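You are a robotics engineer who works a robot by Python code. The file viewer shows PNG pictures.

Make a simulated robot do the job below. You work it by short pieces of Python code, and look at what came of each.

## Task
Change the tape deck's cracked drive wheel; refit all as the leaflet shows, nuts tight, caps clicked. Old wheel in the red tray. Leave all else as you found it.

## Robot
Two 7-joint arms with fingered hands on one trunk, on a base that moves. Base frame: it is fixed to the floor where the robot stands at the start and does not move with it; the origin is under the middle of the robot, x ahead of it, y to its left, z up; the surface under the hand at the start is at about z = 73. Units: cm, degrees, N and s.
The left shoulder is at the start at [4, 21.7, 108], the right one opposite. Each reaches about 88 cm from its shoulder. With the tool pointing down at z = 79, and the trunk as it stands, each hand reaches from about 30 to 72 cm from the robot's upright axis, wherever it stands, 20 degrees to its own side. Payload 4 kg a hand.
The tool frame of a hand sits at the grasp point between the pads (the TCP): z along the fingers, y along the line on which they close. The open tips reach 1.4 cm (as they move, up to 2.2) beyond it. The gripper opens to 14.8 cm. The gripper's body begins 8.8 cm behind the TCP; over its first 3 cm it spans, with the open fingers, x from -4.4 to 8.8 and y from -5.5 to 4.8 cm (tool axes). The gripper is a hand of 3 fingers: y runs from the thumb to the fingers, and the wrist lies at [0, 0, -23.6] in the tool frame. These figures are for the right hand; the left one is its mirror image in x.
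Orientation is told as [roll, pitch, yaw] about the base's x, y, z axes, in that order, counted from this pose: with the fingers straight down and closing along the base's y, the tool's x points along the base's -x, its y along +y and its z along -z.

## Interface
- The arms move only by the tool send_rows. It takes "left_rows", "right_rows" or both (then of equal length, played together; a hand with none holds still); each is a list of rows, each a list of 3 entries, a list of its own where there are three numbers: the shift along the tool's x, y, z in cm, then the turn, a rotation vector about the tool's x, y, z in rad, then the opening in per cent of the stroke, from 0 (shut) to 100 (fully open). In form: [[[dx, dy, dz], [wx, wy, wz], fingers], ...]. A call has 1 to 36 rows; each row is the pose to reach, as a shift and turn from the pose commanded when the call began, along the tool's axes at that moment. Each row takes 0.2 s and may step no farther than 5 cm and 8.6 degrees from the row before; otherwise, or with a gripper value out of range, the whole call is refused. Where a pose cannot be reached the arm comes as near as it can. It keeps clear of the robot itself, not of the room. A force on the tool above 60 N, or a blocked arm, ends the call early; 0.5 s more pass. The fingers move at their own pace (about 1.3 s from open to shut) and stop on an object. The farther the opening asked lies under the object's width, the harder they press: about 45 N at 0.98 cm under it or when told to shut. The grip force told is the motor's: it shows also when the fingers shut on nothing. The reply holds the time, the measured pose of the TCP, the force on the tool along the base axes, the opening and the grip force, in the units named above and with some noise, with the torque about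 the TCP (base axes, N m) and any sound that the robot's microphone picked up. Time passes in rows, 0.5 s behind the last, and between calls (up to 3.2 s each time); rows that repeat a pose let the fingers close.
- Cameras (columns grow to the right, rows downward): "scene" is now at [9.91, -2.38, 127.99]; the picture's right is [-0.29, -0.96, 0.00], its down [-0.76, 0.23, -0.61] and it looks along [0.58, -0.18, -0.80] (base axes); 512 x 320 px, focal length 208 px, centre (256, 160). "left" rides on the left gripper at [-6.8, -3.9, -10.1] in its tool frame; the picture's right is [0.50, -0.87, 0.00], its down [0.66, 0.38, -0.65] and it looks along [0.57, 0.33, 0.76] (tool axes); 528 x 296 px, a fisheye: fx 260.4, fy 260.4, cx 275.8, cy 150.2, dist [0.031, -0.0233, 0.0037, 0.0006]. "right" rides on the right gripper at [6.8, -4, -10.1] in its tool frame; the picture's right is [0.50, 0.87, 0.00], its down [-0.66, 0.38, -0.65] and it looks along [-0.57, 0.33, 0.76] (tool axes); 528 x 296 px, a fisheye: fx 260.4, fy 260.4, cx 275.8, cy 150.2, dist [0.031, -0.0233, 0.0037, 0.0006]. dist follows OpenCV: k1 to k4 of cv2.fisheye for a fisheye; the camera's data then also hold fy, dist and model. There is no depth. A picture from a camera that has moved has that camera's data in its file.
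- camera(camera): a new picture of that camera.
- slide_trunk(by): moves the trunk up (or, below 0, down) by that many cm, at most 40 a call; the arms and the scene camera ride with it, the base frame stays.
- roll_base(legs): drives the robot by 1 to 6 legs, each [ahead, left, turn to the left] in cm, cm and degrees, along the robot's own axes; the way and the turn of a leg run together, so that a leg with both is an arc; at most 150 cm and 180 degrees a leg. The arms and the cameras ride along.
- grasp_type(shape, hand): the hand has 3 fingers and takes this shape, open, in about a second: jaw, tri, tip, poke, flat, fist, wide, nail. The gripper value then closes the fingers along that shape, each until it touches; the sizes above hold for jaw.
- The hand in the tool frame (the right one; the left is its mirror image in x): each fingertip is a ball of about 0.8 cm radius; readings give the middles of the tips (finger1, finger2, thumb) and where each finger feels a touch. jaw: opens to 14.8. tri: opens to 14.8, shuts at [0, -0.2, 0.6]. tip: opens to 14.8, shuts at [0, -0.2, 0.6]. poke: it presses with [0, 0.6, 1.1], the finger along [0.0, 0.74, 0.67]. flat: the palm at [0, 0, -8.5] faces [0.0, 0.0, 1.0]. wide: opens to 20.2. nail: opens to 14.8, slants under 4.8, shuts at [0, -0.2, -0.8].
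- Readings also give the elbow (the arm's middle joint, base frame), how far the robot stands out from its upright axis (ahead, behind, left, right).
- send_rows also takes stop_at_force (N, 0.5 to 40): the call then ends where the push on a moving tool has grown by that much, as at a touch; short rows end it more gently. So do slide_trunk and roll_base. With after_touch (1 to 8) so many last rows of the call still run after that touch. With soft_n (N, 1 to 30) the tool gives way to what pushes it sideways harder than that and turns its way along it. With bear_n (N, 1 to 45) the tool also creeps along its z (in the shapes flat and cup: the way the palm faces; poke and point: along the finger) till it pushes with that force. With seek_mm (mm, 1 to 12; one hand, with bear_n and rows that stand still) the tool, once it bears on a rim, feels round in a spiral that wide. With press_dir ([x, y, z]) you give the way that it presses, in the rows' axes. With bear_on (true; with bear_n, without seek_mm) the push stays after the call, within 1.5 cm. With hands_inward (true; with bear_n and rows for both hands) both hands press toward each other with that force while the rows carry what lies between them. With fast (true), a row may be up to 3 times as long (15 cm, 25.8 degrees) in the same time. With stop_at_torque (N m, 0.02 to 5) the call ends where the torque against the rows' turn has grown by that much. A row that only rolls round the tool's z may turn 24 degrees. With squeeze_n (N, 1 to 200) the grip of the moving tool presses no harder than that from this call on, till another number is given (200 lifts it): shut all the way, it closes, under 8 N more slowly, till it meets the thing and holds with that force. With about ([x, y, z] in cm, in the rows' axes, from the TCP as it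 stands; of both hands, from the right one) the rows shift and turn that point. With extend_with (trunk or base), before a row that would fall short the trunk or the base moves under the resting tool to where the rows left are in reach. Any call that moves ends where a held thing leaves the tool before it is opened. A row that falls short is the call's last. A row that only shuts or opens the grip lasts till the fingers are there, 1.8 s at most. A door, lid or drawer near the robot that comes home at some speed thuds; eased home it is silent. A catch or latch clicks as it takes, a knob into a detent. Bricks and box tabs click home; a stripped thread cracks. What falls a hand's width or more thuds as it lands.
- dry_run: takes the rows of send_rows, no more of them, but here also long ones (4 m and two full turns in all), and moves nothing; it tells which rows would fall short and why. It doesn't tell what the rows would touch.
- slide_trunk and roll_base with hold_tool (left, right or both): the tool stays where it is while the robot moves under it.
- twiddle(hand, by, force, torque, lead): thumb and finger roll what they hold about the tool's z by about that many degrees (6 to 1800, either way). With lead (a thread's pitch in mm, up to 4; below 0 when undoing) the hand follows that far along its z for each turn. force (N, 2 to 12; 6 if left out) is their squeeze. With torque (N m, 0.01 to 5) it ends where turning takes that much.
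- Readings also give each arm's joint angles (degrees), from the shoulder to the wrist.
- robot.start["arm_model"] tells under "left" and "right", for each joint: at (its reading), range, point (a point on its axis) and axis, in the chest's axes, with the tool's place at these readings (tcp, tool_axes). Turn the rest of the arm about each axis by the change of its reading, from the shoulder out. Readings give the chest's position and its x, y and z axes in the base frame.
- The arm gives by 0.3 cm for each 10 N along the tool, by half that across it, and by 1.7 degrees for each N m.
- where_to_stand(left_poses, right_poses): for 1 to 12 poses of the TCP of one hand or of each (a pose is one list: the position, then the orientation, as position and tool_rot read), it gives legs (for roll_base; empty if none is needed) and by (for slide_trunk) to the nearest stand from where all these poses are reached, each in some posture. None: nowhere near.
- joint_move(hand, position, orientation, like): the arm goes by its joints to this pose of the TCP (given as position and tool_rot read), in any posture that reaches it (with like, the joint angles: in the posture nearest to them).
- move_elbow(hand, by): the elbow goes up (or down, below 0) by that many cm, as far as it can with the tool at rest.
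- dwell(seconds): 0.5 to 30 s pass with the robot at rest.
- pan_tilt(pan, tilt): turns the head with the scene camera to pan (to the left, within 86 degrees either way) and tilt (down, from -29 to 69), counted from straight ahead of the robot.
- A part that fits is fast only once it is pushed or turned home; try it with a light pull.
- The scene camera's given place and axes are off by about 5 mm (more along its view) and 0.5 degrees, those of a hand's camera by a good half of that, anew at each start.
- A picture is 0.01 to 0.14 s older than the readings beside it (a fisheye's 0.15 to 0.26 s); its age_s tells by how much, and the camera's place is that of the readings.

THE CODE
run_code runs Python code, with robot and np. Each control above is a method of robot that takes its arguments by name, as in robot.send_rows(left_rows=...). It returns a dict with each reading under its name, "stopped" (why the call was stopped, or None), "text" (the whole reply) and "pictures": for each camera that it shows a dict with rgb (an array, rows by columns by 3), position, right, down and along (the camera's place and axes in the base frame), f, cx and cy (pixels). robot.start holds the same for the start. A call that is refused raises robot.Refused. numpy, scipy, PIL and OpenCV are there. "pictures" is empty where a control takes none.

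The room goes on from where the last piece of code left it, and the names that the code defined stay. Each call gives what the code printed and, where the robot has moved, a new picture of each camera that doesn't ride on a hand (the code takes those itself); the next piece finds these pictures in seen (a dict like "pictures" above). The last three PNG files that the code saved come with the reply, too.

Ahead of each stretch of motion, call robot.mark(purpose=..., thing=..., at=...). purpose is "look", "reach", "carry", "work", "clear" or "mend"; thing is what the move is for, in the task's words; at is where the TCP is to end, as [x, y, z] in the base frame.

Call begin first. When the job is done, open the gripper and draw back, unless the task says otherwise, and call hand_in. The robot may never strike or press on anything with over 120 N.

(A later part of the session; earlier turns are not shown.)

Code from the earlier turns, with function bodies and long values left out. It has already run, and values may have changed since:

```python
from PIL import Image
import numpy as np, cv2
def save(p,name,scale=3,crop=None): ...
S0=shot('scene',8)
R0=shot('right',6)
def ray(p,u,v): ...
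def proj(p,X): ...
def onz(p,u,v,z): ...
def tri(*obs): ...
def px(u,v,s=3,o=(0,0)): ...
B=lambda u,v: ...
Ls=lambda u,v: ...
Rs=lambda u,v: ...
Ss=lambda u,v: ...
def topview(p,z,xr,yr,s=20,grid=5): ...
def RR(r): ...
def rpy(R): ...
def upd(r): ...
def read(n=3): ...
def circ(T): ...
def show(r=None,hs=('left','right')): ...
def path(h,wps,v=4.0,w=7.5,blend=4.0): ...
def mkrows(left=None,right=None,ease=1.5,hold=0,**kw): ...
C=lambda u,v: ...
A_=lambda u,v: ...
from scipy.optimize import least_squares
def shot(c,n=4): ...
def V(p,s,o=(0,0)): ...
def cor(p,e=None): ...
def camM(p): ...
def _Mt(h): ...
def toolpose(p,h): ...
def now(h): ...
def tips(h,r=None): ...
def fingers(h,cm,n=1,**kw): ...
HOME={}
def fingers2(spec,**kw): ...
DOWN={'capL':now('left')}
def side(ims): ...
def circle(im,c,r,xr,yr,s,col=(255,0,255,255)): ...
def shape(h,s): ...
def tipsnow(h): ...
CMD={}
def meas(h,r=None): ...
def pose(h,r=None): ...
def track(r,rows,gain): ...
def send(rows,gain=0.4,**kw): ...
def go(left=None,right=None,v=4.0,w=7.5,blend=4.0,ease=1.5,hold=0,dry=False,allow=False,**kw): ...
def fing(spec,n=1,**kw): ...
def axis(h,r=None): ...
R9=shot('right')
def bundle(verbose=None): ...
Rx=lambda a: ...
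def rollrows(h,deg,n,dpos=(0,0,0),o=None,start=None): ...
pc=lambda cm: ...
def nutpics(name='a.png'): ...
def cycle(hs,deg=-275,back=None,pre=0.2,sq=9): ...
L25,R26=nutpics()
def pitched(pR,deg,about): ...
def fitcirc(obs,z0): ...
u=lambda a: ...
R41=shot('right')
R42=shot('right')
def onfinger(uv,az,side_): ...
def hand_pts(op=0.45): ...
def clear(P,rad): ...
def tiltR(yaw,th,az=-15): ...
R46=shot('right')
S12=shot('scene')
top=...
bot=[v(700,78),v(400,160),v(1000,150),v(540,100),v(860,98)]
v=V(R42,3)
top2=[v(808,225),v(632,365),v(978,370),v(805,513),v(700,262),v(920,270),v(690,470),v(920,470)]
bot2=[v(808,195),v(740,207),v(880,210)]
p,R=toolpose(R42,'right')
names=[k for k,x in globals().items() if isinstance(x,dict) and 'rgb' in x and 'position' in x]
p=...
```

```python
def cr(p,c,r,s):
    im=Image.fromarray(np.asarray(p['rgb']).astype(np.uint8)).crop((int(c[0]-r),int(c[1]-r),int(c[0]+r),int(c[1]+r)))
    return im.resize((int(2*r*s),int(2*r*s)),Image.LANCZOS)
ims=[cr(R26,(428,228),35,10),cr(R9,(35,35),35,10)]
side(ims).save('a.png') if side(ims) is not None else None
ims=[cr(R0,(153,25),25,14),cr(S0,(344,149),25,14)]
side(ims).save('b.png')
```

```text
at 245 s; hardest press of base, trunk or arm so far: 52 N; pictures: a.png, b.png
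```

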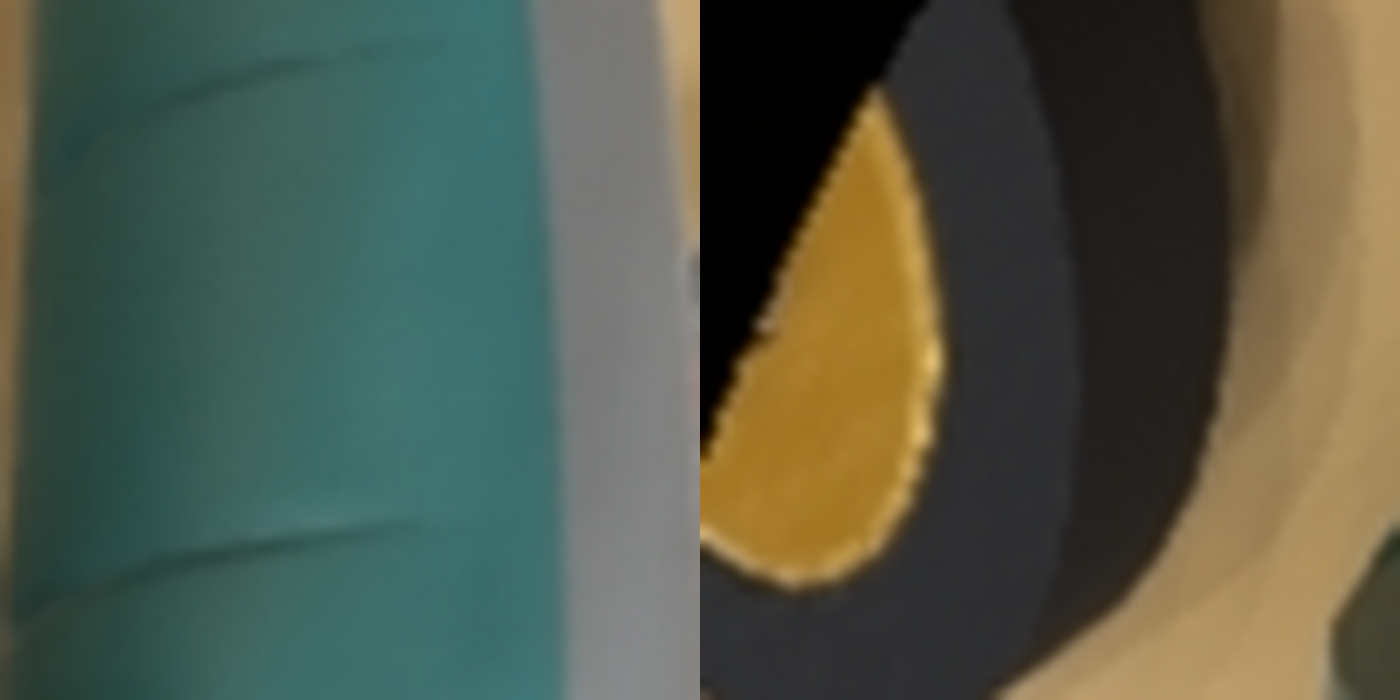

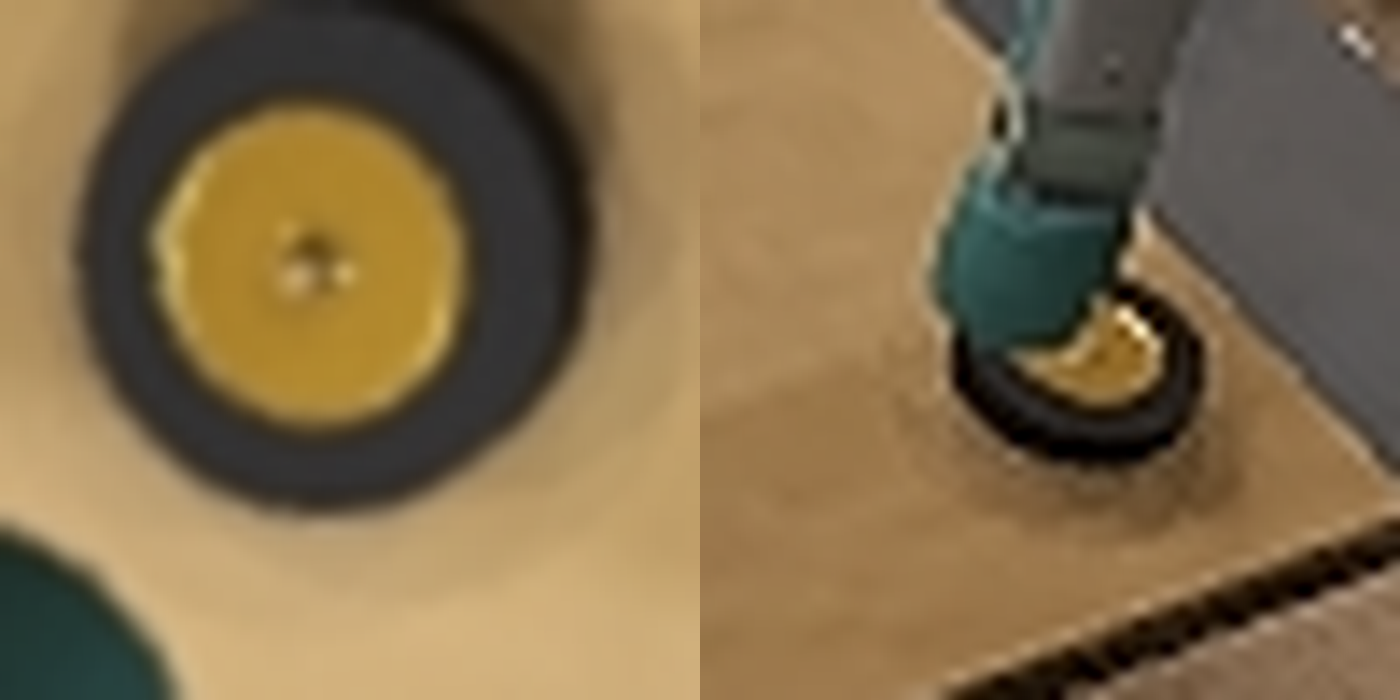

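```python
v9=V(R9,10,(0,0)); v0=V(R0,14,(128,0))
top9=[v9(310,10),v9(360,200),v9(382,400),v9(362,560),v9(330,650)]
bot9=[v9(505,50),v9(530,250),v9(500,480),v9(420,610)]
top0=[v0(78,260),v0(320,515),v0(150,445),v0(500,445)]
x,res=fitcirc(top+top9+top0,[43.9,-43.7,76,2.8]); print(x,res)
x,res=fitcirc(top+top9,[43.9,-43.7,76,2.8]); print(x,res)
x,res=fitcirc(bot+bot9,[43.9,-43.7,75,2.8]); print(x,res)
print(tri((cor(R46),)+px(702,712,12,(215,35)),(cor(R0),)+px(312,266,14,(128,0)),(cor(S12),)+px(350,287,16,(325,130))))
```

```text
[ 43.63 -43.86  76.37   2.79] [-0.01 -0.01  0.02 -0.02 -0.02  0.   -0.02 -0.01  0.03  0.03  0.01 -0.02
  0.01  0.01  0.01 -0.   -0.06  0.05 -0.  ]
[ 43.63 -43.85  76.37   2.79] [-0.01 -0.    0.02 -0.02 -0.02 -0.   -0.02 -0.01  0.03  0.03  0.01 -0.03
  0.01  0.    0.01]
[ 43.63 -43.83  75.2    2.78] [-0.01  0.01  0.01  0.   -0.01  0.01 -0.01  0.01 -0.01]
(array([ 43.64, -43.86,  76.33]), [0.06, 0.05, 0.08])
at 245 s; hardest press of base, trunk or arm so far: 52 N; pictures: none, as the robot has not moved
```

```python
NW=np.array([43.63,-43.86,76.37])
tg=NW+[-0.12,0.59,0.1]
robot.mark(purpose='reach',thing='new drive wheel',at=tg.tolist())
r=go(right=[(tg+[0,0,1.8],6,7.6),(tg,6,7.6)],v=0.9,hold=1,stop_at_force=4)
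R47=shot('right'); save(R47,'a.png',3); T=tipsnow('right')
```

```text
t 246.3 stopped: None
  right [43.51, -43.22, 76.46] [0.0, 0.1, 5.9] F [0.2, 0.6, -0.9] M [0.0, 0.0, 0.01] w 7.6 g 0.0 tips [[4.06, 2.32, 0.65], [-4.03, 2.28, 0.55], [0.05, -4.61, 0.57]]
  | left_touch: [[-2.18, 1.51, 0.51], [2.29, 1.53, 0.49], [-0.02, -2.1, 0.43]]
  | right joints allow a turn about the tool's z of: [80.0, -270.0]
  | hardest press of base, trunk or arm so far: 52 N
right tips [[39.3, -41.3, 75.8], [47.2, -40.5, 75.9], [44.0, -47.8, 75.8]] centre [ 43.49 -43.22] dia 7.61
at 246 s; hardest press of base, trunk or arm so far: 52 N; pictures: scene, a.png
```

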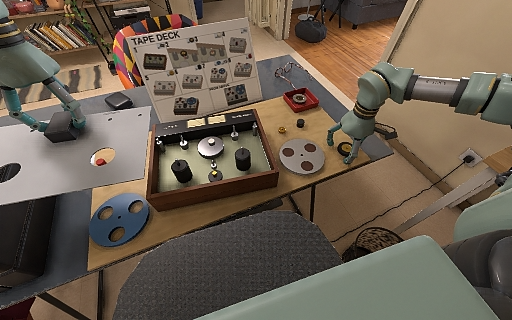

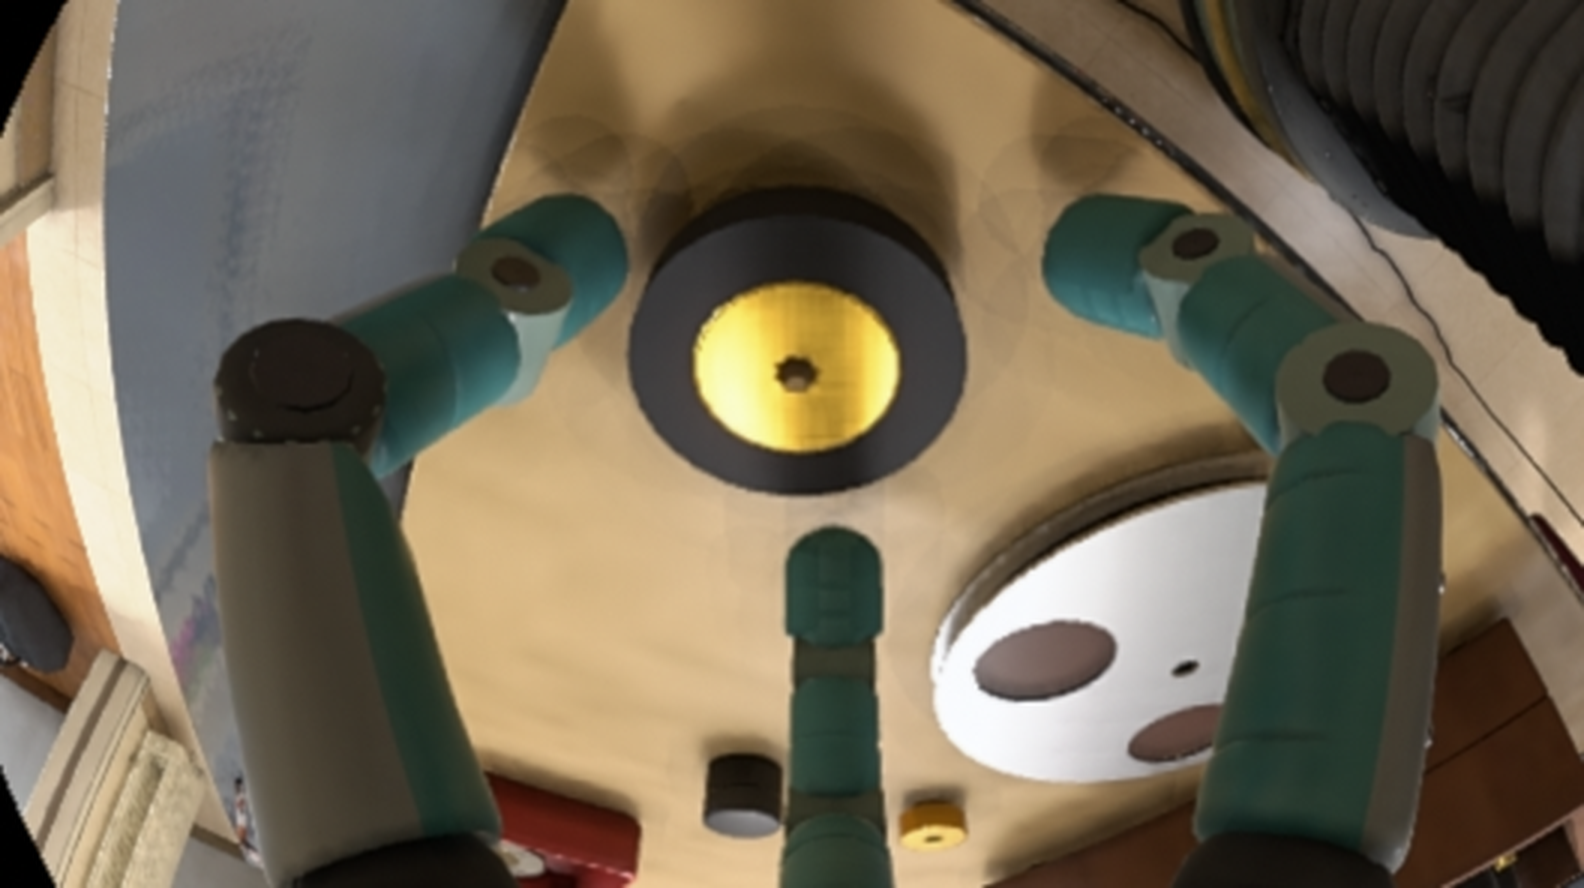

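```python
r=fing({'right':0},n=2,squeeze_n=8)
X,c=axis('right'); R48=shot('right'); save(R48,'a.png',3)
```

```text
t 248.2 stopped: None
  right [43.53, -43.2, 76.43] [0.0, 0.1, 5.9] F [-0.1, 0.4, 0.0] M [-0.01, 0.0, 0.0] w 5.51 g 7.9 tips [[2.4, 1.3, 0.52], [-2.39, 1.39, 0.61], [-0.01, -4.22, 0.65]]
  | left_mean force: [0.11, -0.03, -5.84]
  | left_touch: [[-2.27, 1.41, 0.52], [2.29, 1.54, 0.49], [0.01, -2.14, 0.48]]
  | right_mean force: [0.14, 0.21, -0.06]
  | right_touch: [[1.98, 1.01, 0.53], [-2.0, 1.02, 0.65], [0.14, -3.61, 0.45]]
  | right joints allow a turn about the tool's z of: [80.0, -270.0]
  | hardest press of base, trunk or arm so far: 52 N
right TCP [ 43.49 -43.15  76.44] [0.1 0.  5.9] centre in tool [-0.04 -0.92] dia 5.0 axis [ 43.62 -44.07  75.85]
at 248 s; hardest press of base, trunk or arm so far: 52 N; pictures: scene, a.png
```

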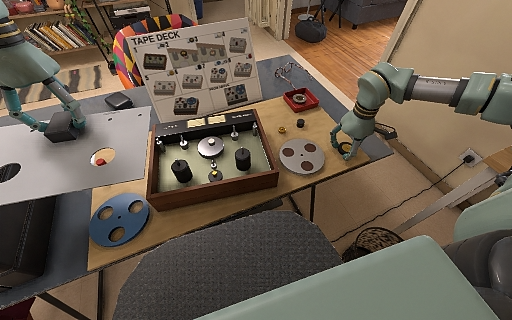

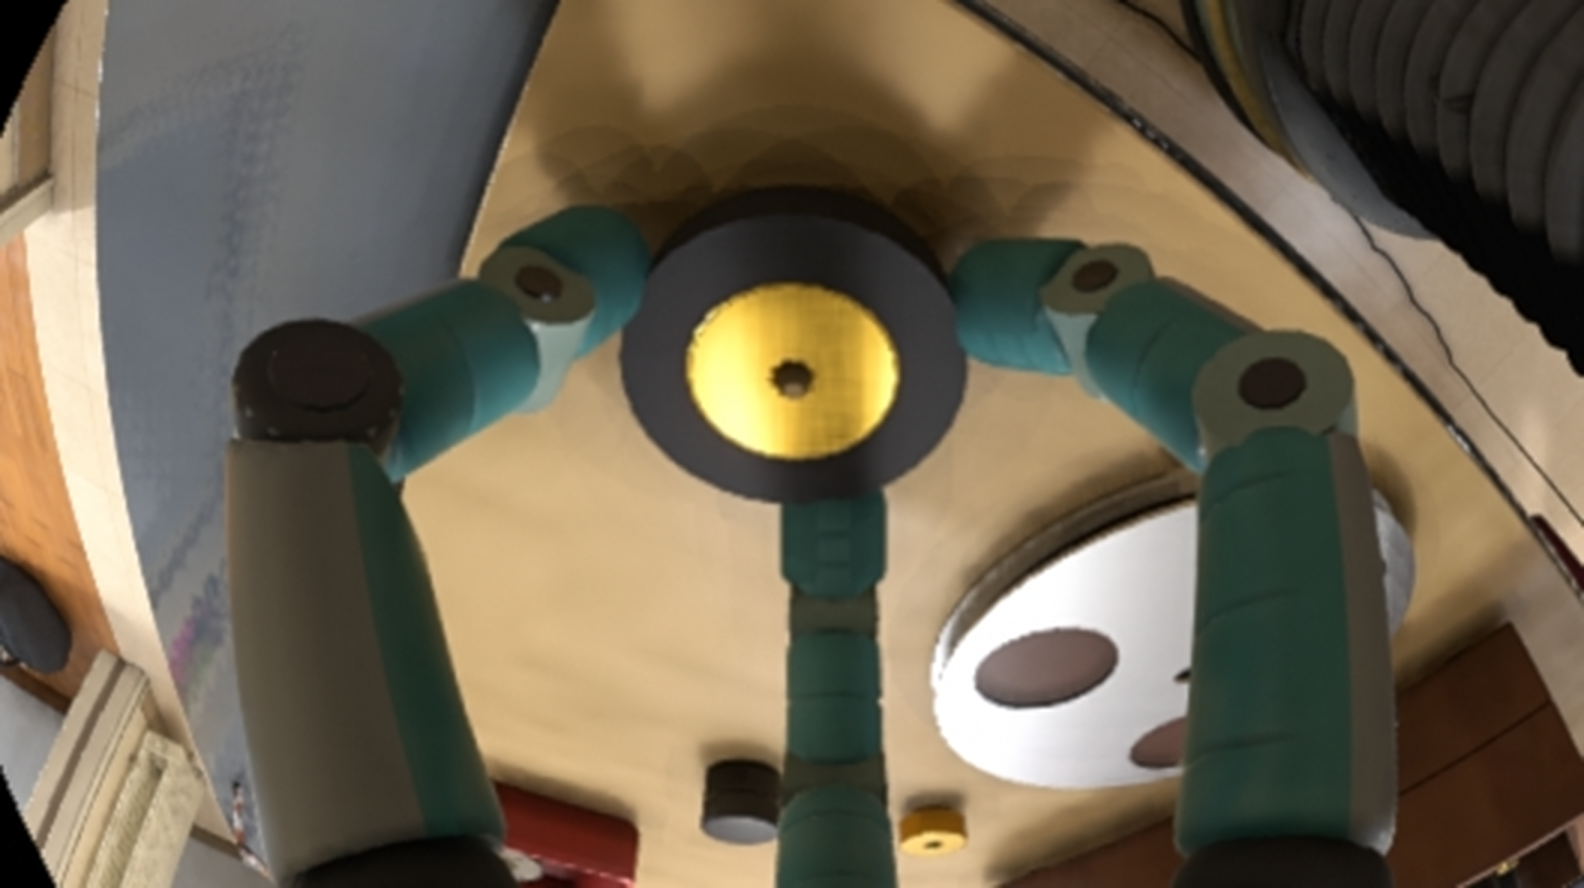

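```python
p,R=CMD['right']
robot.mark(purpose='carry',thing='new drive wheel',at=[46.9,0.15,81.2])
r=go(right=[(p+[0,0,3.0],None,0)],v=0.6,stop_at_force=4)
R49=shot('right'); save(R49,'a.png',3); X,c=axis('right')
```

```text
t 250.4 stopped: None
  right [43.56, -43.08, 79.45] [0.0, 0.0, 5.9] F [0.3, -0.1, 0.1] M [0.01, -0.01, 0.01] w 5.48 g 8.6 tips [[2.48, 1.44, 0.47], [-2.39, 1.39, 0.61], [-0.01, -4.22, 0.65]]
  | left_touch: [[-2.24, 1.54, 0.5], [2.33, 1.44, 0.46], [-0.01, -2.19, 0.49]]
  | right_touch: [[2.09, 1.04, 0.51], [-1.97, 1.06, 0.61], [0.07, -3.53, 0.45]]
  | right joints allow a turn about the tool's z of: [90.0, -260.0]
  | hardest press of base, trunk or arm so far: 52 N
right TCP [ 43.52 -43.14  79.45] [-0.  -0.   5.9] centre in tool [ 0.07 -0.88] dia 5.09 axis [ 43.54 -44.02  78.87]
at 250 s; hardest press of base, trunk or arm so far: 52 N; pictures: scene, a.png
```

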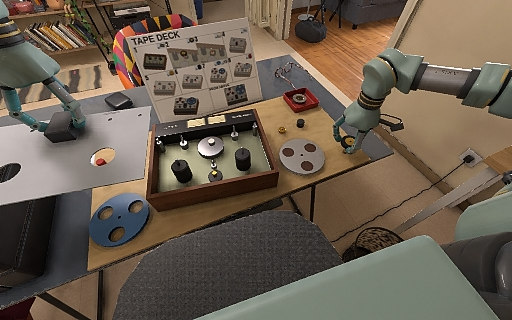

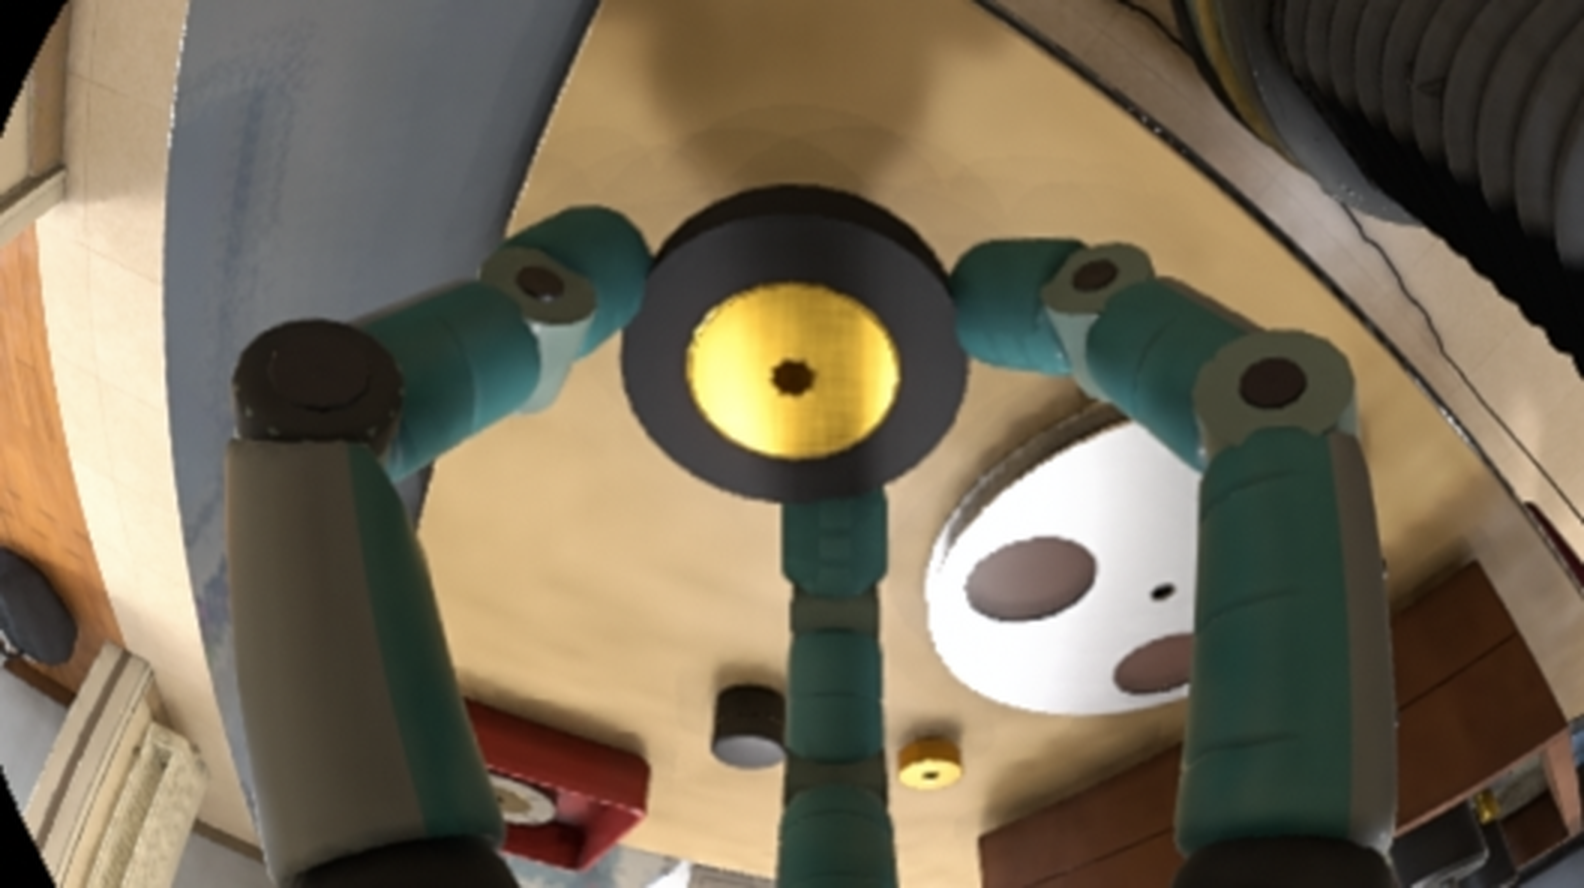

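```python
def hubfit(p,h,seed,thr=None,r0=10,r1=60):
    # sub-pixel outline of the bright hub along radial rays
    from scipy.ndimage import map_coordinates
    im=np.asarray(p['rgb']).astype(float); g=im[...,0]
    pts=[]
    for a in np.radians(np.arange(0,360,10)):
        t=np.arange(r0,r1,0.1); xs=seed[0]+t*np.cos(a); ys=seed[1]+t*np.sin(a)
        s=map_coordinates(g,[ys,xs],order=1); d=np.gradient(s); i=np.argmin(np.convolve(d,np.ones(9)/9,'same'))
        pts.append((xs[i],ys[i]))
    return np.array(pts)
def intool(p,h,pts,rad=None,dz=None):
    P,R=toolpose(p,h); q=cor(p)
    rays=[ray(q,a,b) for a,b in pts]; O=R.inv().apply(rays[0][0]-P); D=R.inv().apply(np.array([d for o,d in rays]))
    def res(x):
        z=x[2] if dz is None else dz; rr=rad if rad is not None else x[2]
        X=O+D*((z-O[2])/D[:,2])[:,None]; return np.linalg.norm(X[:,:2]-x[:2],axis=1)-rr
    s=least_squares(res,[0,0,0.1 if dz is None else 1.6],loss='soft_l1',f_scale=0.02); return s.x.round(3),np.abs(s.fun).mean().round(3)
hn=hubfit(R49,'right',px(793,372),r0=20,r1=42); ho=hubfit(R42,'right',px(803,383),r0=20,r1=42); hs=hubfit(R46,'right',px(820,278),r0=18,r1=36)
P46=toolpose(R46,'right')[0]
print('hub radius from stand',intool(R46,'right',hs,dz=P46[2]-76.4))
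for rad in (1.62,1.65,1.68):
    print(rad,intool(R49,'right',hn,rad=rad),intool(R42,'right',ho,rad=rad))
for k in ('R40','R41'):
    if k in globals(): print(k,toolpose(globals()[k],'right')[0],intool(globals()[k],'right',hubfit(globals()[k],'right',px(803,383),r0=20,r1=42),rad=1.65))
print(HOME.keys(),HOME.get('wheel'))
```

```text
hub radius from stand (array([ 0.169, -0.498,  1.671]), np.float64(0.017))
1.62 (array([ 0.198, -0.981, -0.393]), np.float64(0.023)) (array([-0.164, -0.619, -0.022]), np.float64(0.111))
1.65 (array([ 0.082, -0.925, -0.214]), np.float64(0.023)) (array([-0.286, -0.556,  0.164]), np.float64(0.113))
1.68 (array([-0.034, -0.869, -0.034]), np.float64(0.024)) (array([-0.409, -0.493,  0.35 ]), np.float64(0.115))
R40 [46.95505071 -0.18965264 81.37168239] (array([-0.233, -0.547,  0.404]), np.float64(0.031))
R41 [46.86431247 -0.09444126 81.06573485] (array([-0.217, -0.566,  0.125]), np.float64(0.042))
dict_keys(['capL', 'capR', 'reelR', 'reelL', 'knobR', 'knobL', 'nutR', 'nutL', 'plate', 'plate_up', 'wcap', 'oldw']) None
at 250 s; hardest press of base, trunk or arm so far: 52 N; pictures: none, as the robot has not moved
```

```python
r=go(right=[([43.8,-40,88.5],6,0),([44.5,-30,91],6,0),([47.05,-3,91],6,0),([47.05,0.23,90.5],6,0)],v=3.5,hold=2)
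R50=shot('right'); save(R50,'a.png',3); save(R50,'b.png',10,(225,20,335,110))
print(proj(cor(R50),[[47.05,-0.68,82.1],[47.19,-0.67,82.1]]))
```

```text
t 254.8 stopped: None
  right [47.16, 0.29, 90.46] [-0.1, 0.0, 5.9] F [0.7, -0.4, -0.2] M [0.0, 0.03, 0.0] w 5.4 g 8.0 tips [[2.48, 1.44, 0.47], [-2.39, 1.39, 0.61], [-0.01, -4.09, 0.62]]
  | left_mean force: [0.03, -0.14, -5.76]
  | left_touch: [[-2.26, 1.45, 0.51], [2.31, 1.44, 0.54], [0.03, -2.07, 0.51]]
  | right_mean force: [-0.03, 0.03, -0.53]
  | right_touch: [[2.07, 1.0, 0.58], [-2.02, 1.0, 0.56], [0.11, -3.62, 0.5]]
  | right joints allow a turn about the tool's z of: [70.0, -300.0]
  | hardest press of base, trunk or arm so far: 52 N
[[269.1328135   56.56690611]
 [268.15431813  58.0489047 ]]
at 255 s; hardest press of base, trunk or arm so far: 52 N; pictures: scene, a.png, b.png
```

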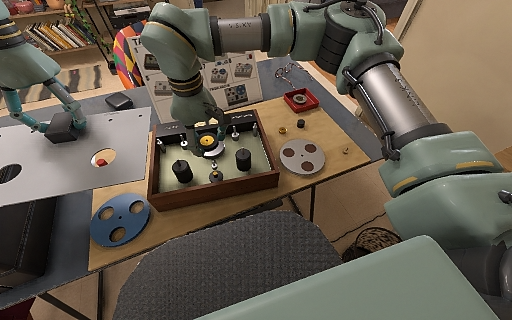

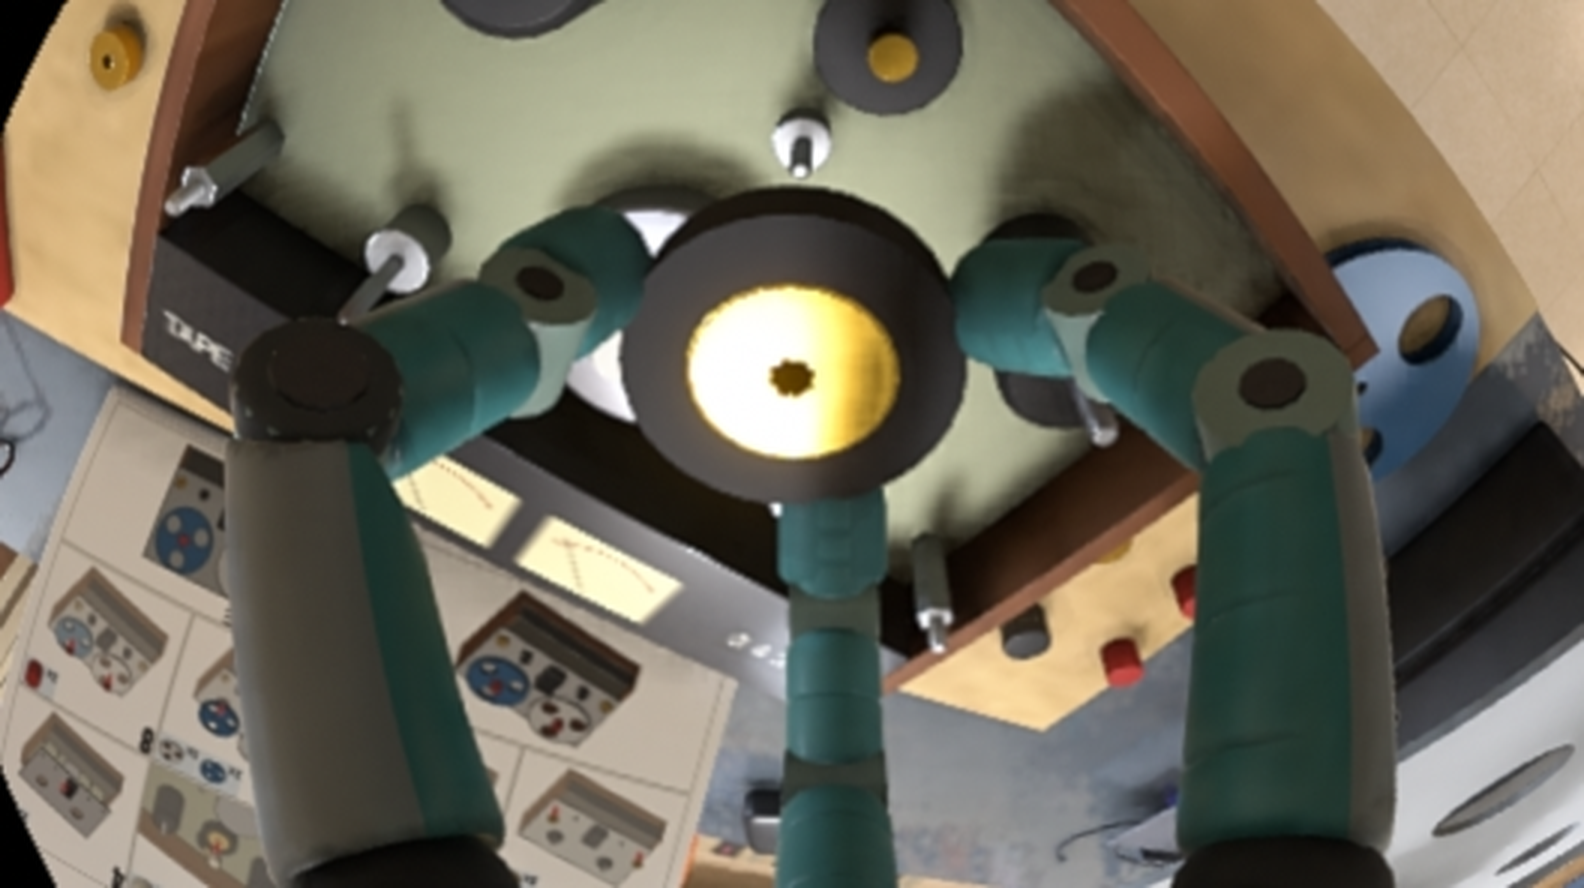

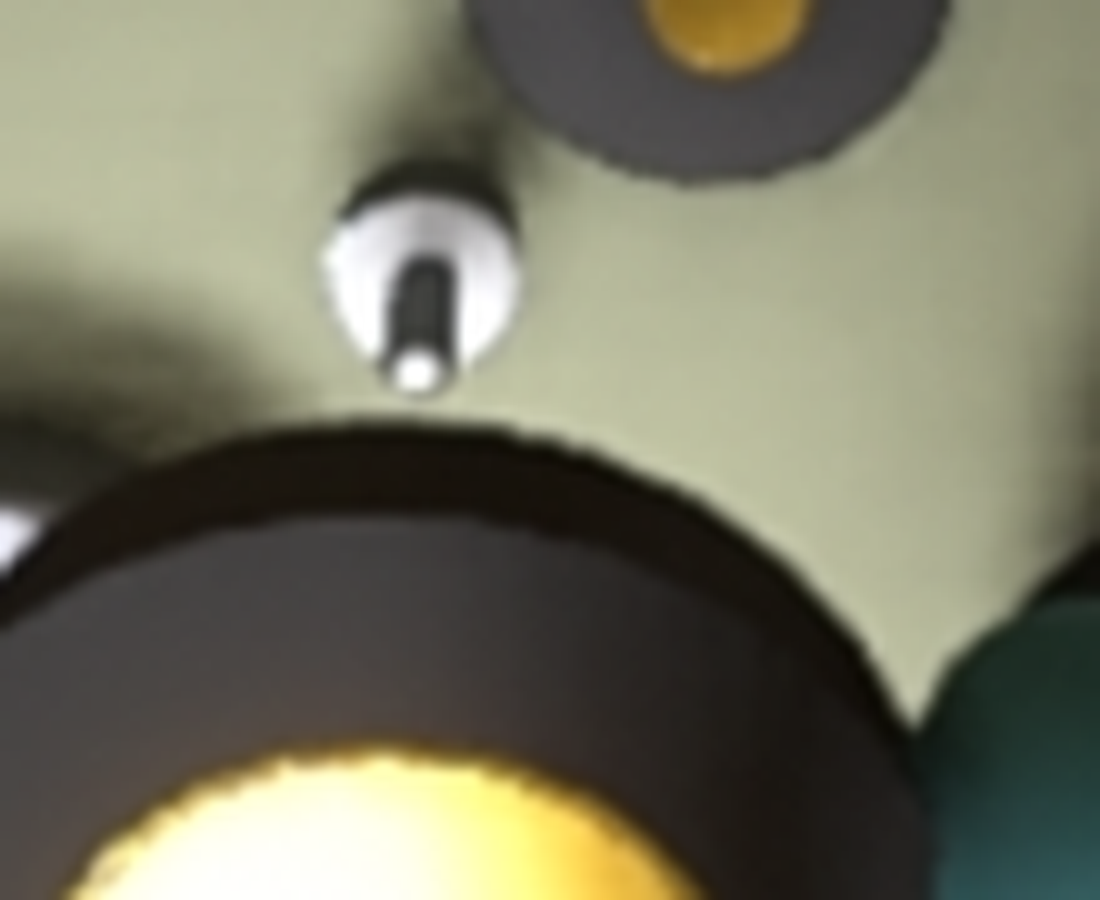

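```python
P,R=toolpose(R50,'right'); print(P,rpy(R),meas('right')[0],CMD['right'][0])
for z in (81.9,82.1,82.3): 
    X=onz(cor(R50),*px(417,371,10,(225,20)),z); print('tip',X.round(2),R.inv().apply(X-P).round(2))
for z in (79.6,79.8,80.0): 
    X=onz(cor(R50),*px(423,282,10,(225,20)),z); print('collar',X.round(2),R.inv().apply(X-P).round(2))
hn=hubfit(R50,'right',px(793,372),r0=20,r1=42); print(intool(R50,'right',hn,rad=1.67))
S13=shot('scene'); save(S13,'a.png',14,(185,120,255,200))
print(HOME['oldw'][0],HOME['wcap'][0])
```

```text
[47.1872927   0.23539399 90.56520763] [-0.03644522 -0.06500681  5.85033078] [47.17364635  0.26269699 90.51260382] [47.09960444  0.24329672 90.50503559]
tip [47.24 -0.82 81.9 ] [ 0.06 -1.05  8.67]
tip [47.18 -0.86 82.1 ] [ 0.13 -1.08  8.47]
tip [47.11 -0.9  82.3 ] [ 0.2  -1.11  8.27]
collar [47.3 -0.8 79.6] [ 0.   -1.03 10.97]
collar [47.25 -0.83 79.8 ] [ 0.06 -1.06 10.77]
collar [47.19 -0.87 80.  ] [ 0.12 -1.09 10.57]
(array([-0.032, -0.859, -0.072]), np.float64(0.02))
[46.90215624 -0.10222063 81.13286742] [47.07595854 -0.61151658 82.59399492]
at 255 s; hardest press of base, trunk or arm so far: 52 N; pictures: a.png
```

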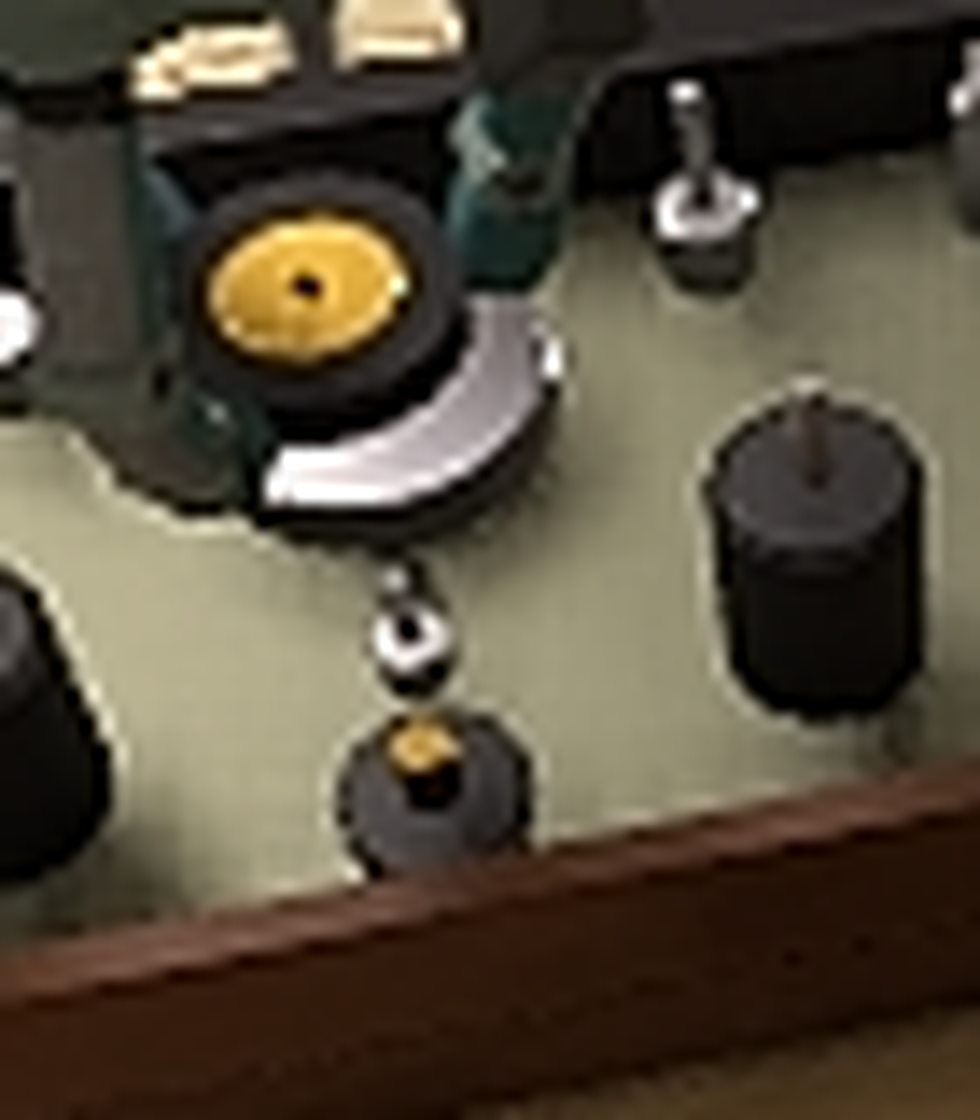

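```python
r=go(right=[([47.06,0.13,87],6,0),([47.06,0.13,83.9],6,0)],v=1.8,hold=2,stop_at_force=None) if False else go(right=[([47.06,0.13,87],6,0),([47.06,0.13,83.9],6,0)],v=1.8,hold=2)
print(meas('right')[0],CMD['right'][0])
m=meas('right')[0]; e=np.array([47.08,0.14])-m[:2]; print('err',e)
p=CMD['right'][0]
r=go(right=[(np.r_[p[:2]+0.6*e,83.5],6,0),(np.r_[p[:2]+0.6*e,80.9],6,0)],v=0.25,ease=0,blend=0.1,stop_at_force=3)
R51=shot('right'); save(R51,'a.png',3); print(meas('right')[0])
```

```text
t 256.6 stopped: None
  right [47.15, 0.19, 83.83] [-0.1, 0.1, 5.9] F [-0.1, -0.3, -1.2] M [0.01, 0.02, 0.05] w 5.37 g 8.3 tips [[2.4, 1.38, 0.6], [-2.39, 1.39, 0.61], [-0.01, -4.09, 0.62]]
  | left_mean force: [0.09, -0.15, -5.88]
  | left_touch: [[-2.23, 1.45, 0.47], [2.3, 1.48, 0.49], [-0.01, -2.11, 0.5]]
  | right_mean force: [0.39, 0.05, -0.14]
  | right_touch: [[2.11, 0.93, 0.6], [-2.03, 1.05, 0.62], [0.07, -3.54, 0.49]]
  | right joints allow a turn about the tool's z of: [60.0, -310.0]
  | hardest press of base, trunk or arm so far: 52 N
[47.12366209  0.14074313 83.91051408] [47.08522811  0.13453367 83.90425028]
err [-0.04366209 -0.00074313]
t 259.9 stopped: stopped in row 13 (right hand): the force on the tool changed by as much as was asked; the commanded pose now lies on the row's line, as far along as the tool got
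  right [47.03, 0.06, 81.24] [-0.1, 0.1, 5.9] F [0.4, -0.3, 0.3] M [-0.01, 0.0, 0.01] w 5.32 g 7.8 tips [[2.4, 1.38, 0.6], [-2.37, 1.38, 0.62], [0.01, -4.08, 0.47]]
  | left_touch: [[-2.37, 1.48, 0.52], [2.29, 1.53, 0.54], [0.04, -2.12, 0.48]]
  | right_touch: [[2.11, 0.97, 0.6], [-1.99, 0.96, 0.78], [0.07, -3.51, 0.46]]
  | right joints allow a turn about the tool's z of: [60.0, -310.0]
  | hardest press of base, trunk or arm so far: 52 N
  | stopped in row 13 (right hand): the force on the tool changed by as much as was asked; the commanded pose now lies on the row's line, as far along as the tool got
[47.04764105  0.09214296 81.2063713 ]
at 260 s; hardest press of base, trunk or arm so far: 52 N; pictures: scene, a.png
```

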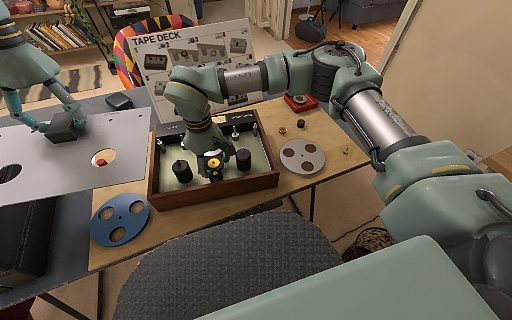

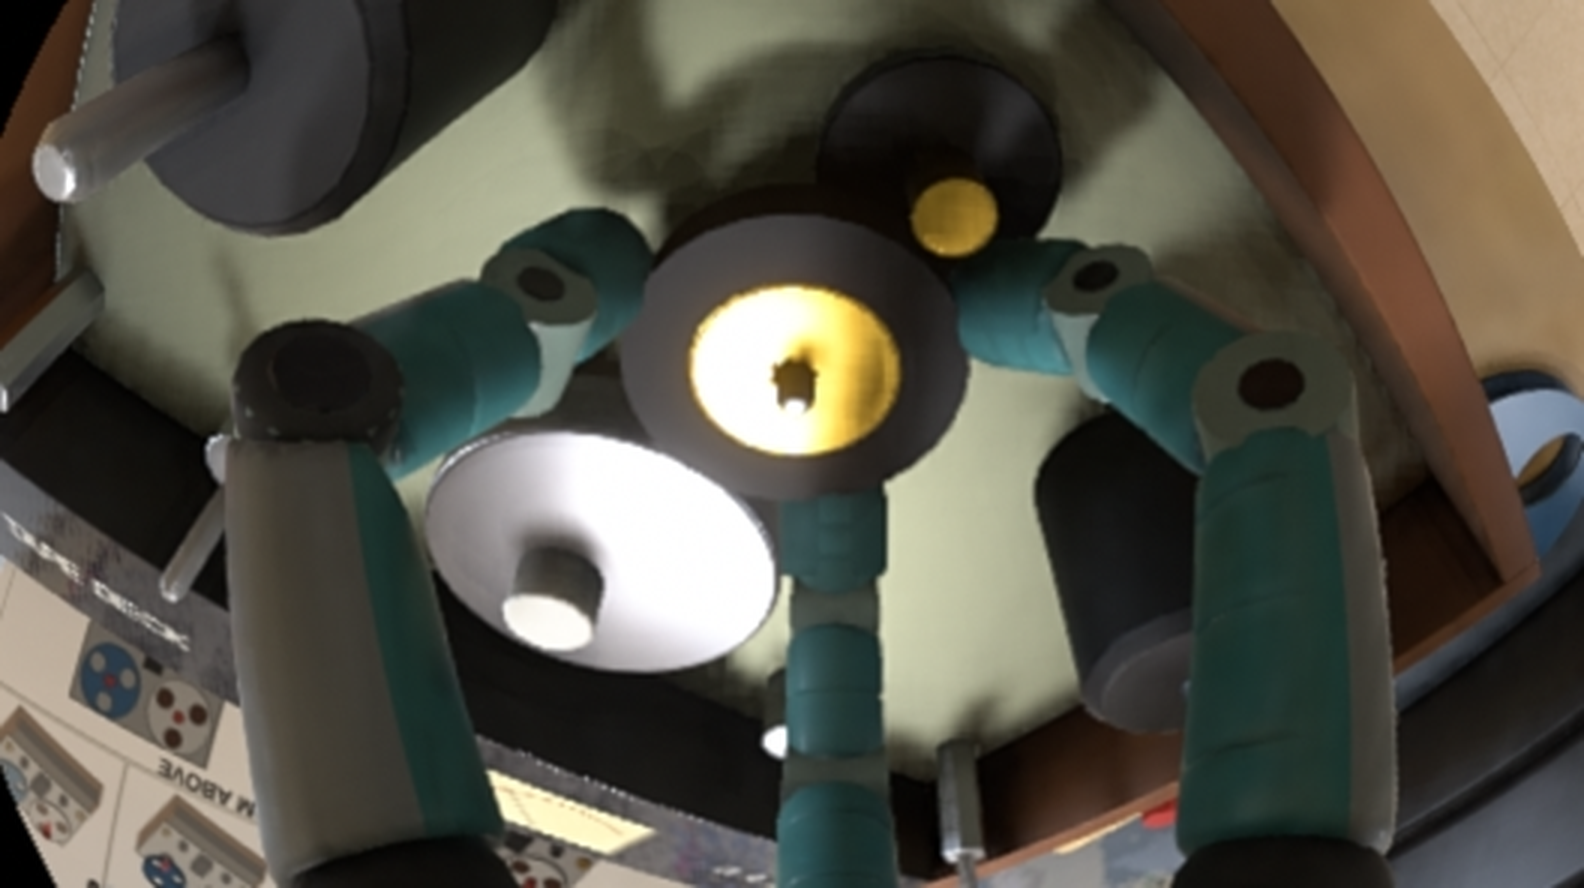

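```python
side([cr(R41,(272,118),60,6),cr(R51,(272,118),60,6)]).save('a.png')
for k,p,sd in (('R41',R41,px(803,383)),('R51',R51,px(793,372))):
    P=toolpose(p,'right')[0]; x,e=intool(p,'right',hubfit(p,'right',sd,r0=20,r1=42),rad=1.67); print(k,P,x,e,'top',P[2]-x[2])
```

```text
R41 [46.86431247 -0.09444126 81.06573485] [-0.298 -0.524  0.249] 0.043 top 80.8167348451119
R51 [47.06528209  0.12428592 81.17274261] [-0.071 -0.807  0.076] 0.022 top 81.09674260856579
at 260 s; hardest press of base, trunk or arm so far: 52 N; pictures: a.png
```

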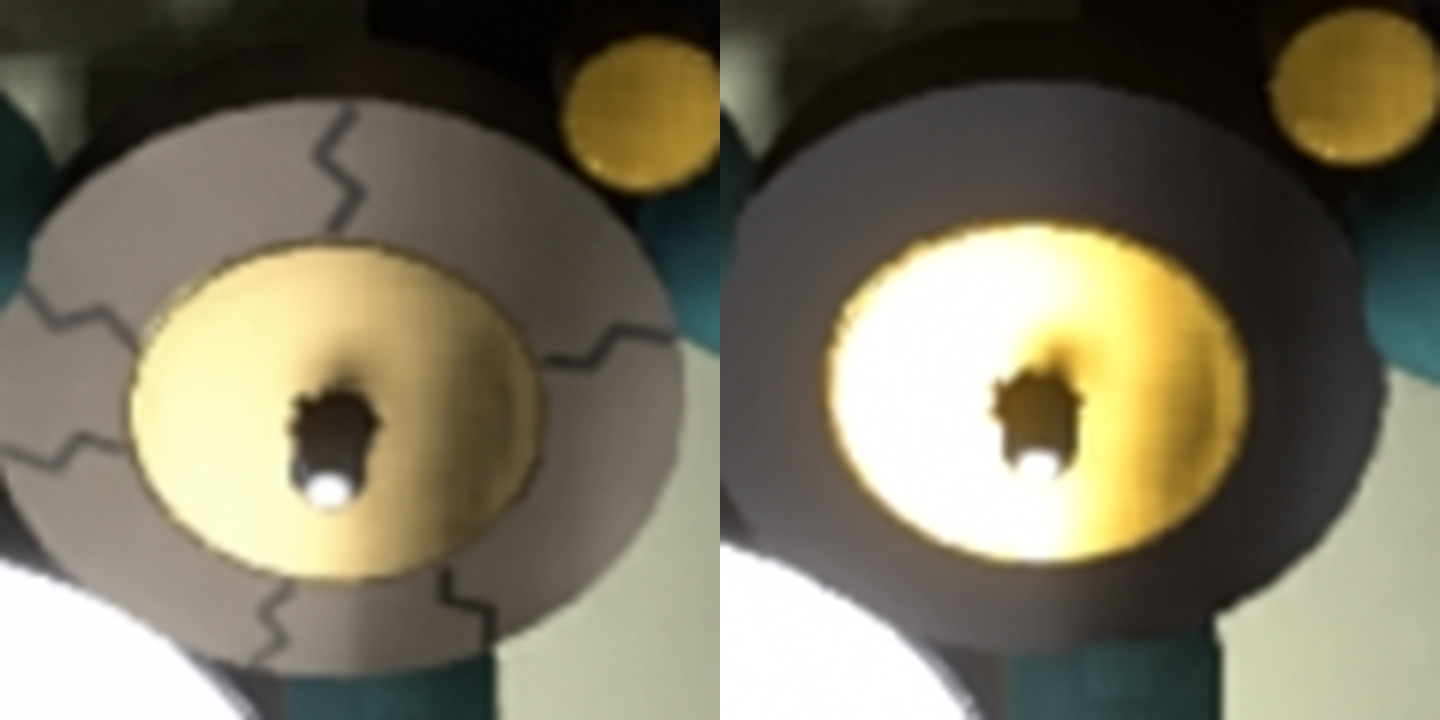

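```python
robot.mark(purpose='clear',thing='new drive wheel',at=[47.05,0.0,84.6])
r=fing({'right':7.2},n=1)
print(r['right_fingertips'])
assert r['right_fingertips'][2][1]<-4.25 and abs(r['right_fingertips'][0][0])>3.3
print(DOWN['wcap'][0],rpy(DOWN['wcap'][1]))
robot.mark(purpose='reach',thing='white cap',at=DOWN['wcap'][0].round(2).tolist())
p=CMD['right'][0]; d=DOWN['wcap'][0]
r=go(right=[([p[0],p[1]-0.1,83.2],6,7.2,1.5),([p[0]+0.5,p[1]-0.2,85.3],6,6.5),([d[0],d[1],85.3],6.6,3.6),([d[0],d[1],84.3],6.6,3.4,1.0)],v=2.5,blend=1.5,hold=1)
R52=shot('right'); save(R52,'a.png',3)
```

```text
t 261.3 stopped: None
  right [47.09, -0.04, 81.17] [-0.1, 0.1, 5.9] F [0.0, 0.1, -0.3] M [-0.01, 0.03, 0.04] w 7.26 g 0.0 tips [[3.76, 2.23, 0.57], [-3.73, 2.18, 0.58], [0.01, -4.53, 0.48]]
  | left_mean force: [0.08, -0.15, -5.83]
  | left_touch: [[-2.31, 1.45, 0.47], [2.29, 1.54, 0.51], [-0.01, -2.05, 0.55]]
  | right_mean force: [-0.2, 0.24, 0.43]
  | right joints allow a turn about the tool's z of: [60.0, -310.0]
  | hardest press of base, trunk or arm so far: 52 N
[[3.76, 2.23, 0.57], [-3.73, 2.18, 0.58], [0.01, -4.53, 0.48]]
[54.62413364 -1.7103114  82.2793063 ] [ 0.026246   -0.38927348  6.50074235]
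t 263.3 stopped: None
  right [54.47, -1.67, 84.37] [0.3, -0.1, 6.4] F [-0.2, 0.5, -0.2] M [-0.01, 0.01, 0.01] w 3.5 g 0.1 tips [[2.14, 1.37, 0.62], [-2.08, 1.18, 0.54], [0.02, -2.51, 0.55]]
  | left_touch: [[-2.3, 1.56, 0.46], [2.27, 1.5, 0.51], [-0.02, -2.1, 0.58]]
  | right joints allow a turn about the tool's z of: [80.0, -290.0]
  | hardest press of base, trunk or arm so far: 52 N
at 263 s; hardest press of base, trunk or arm so far: 52 N; pictures: scene, a.png
```

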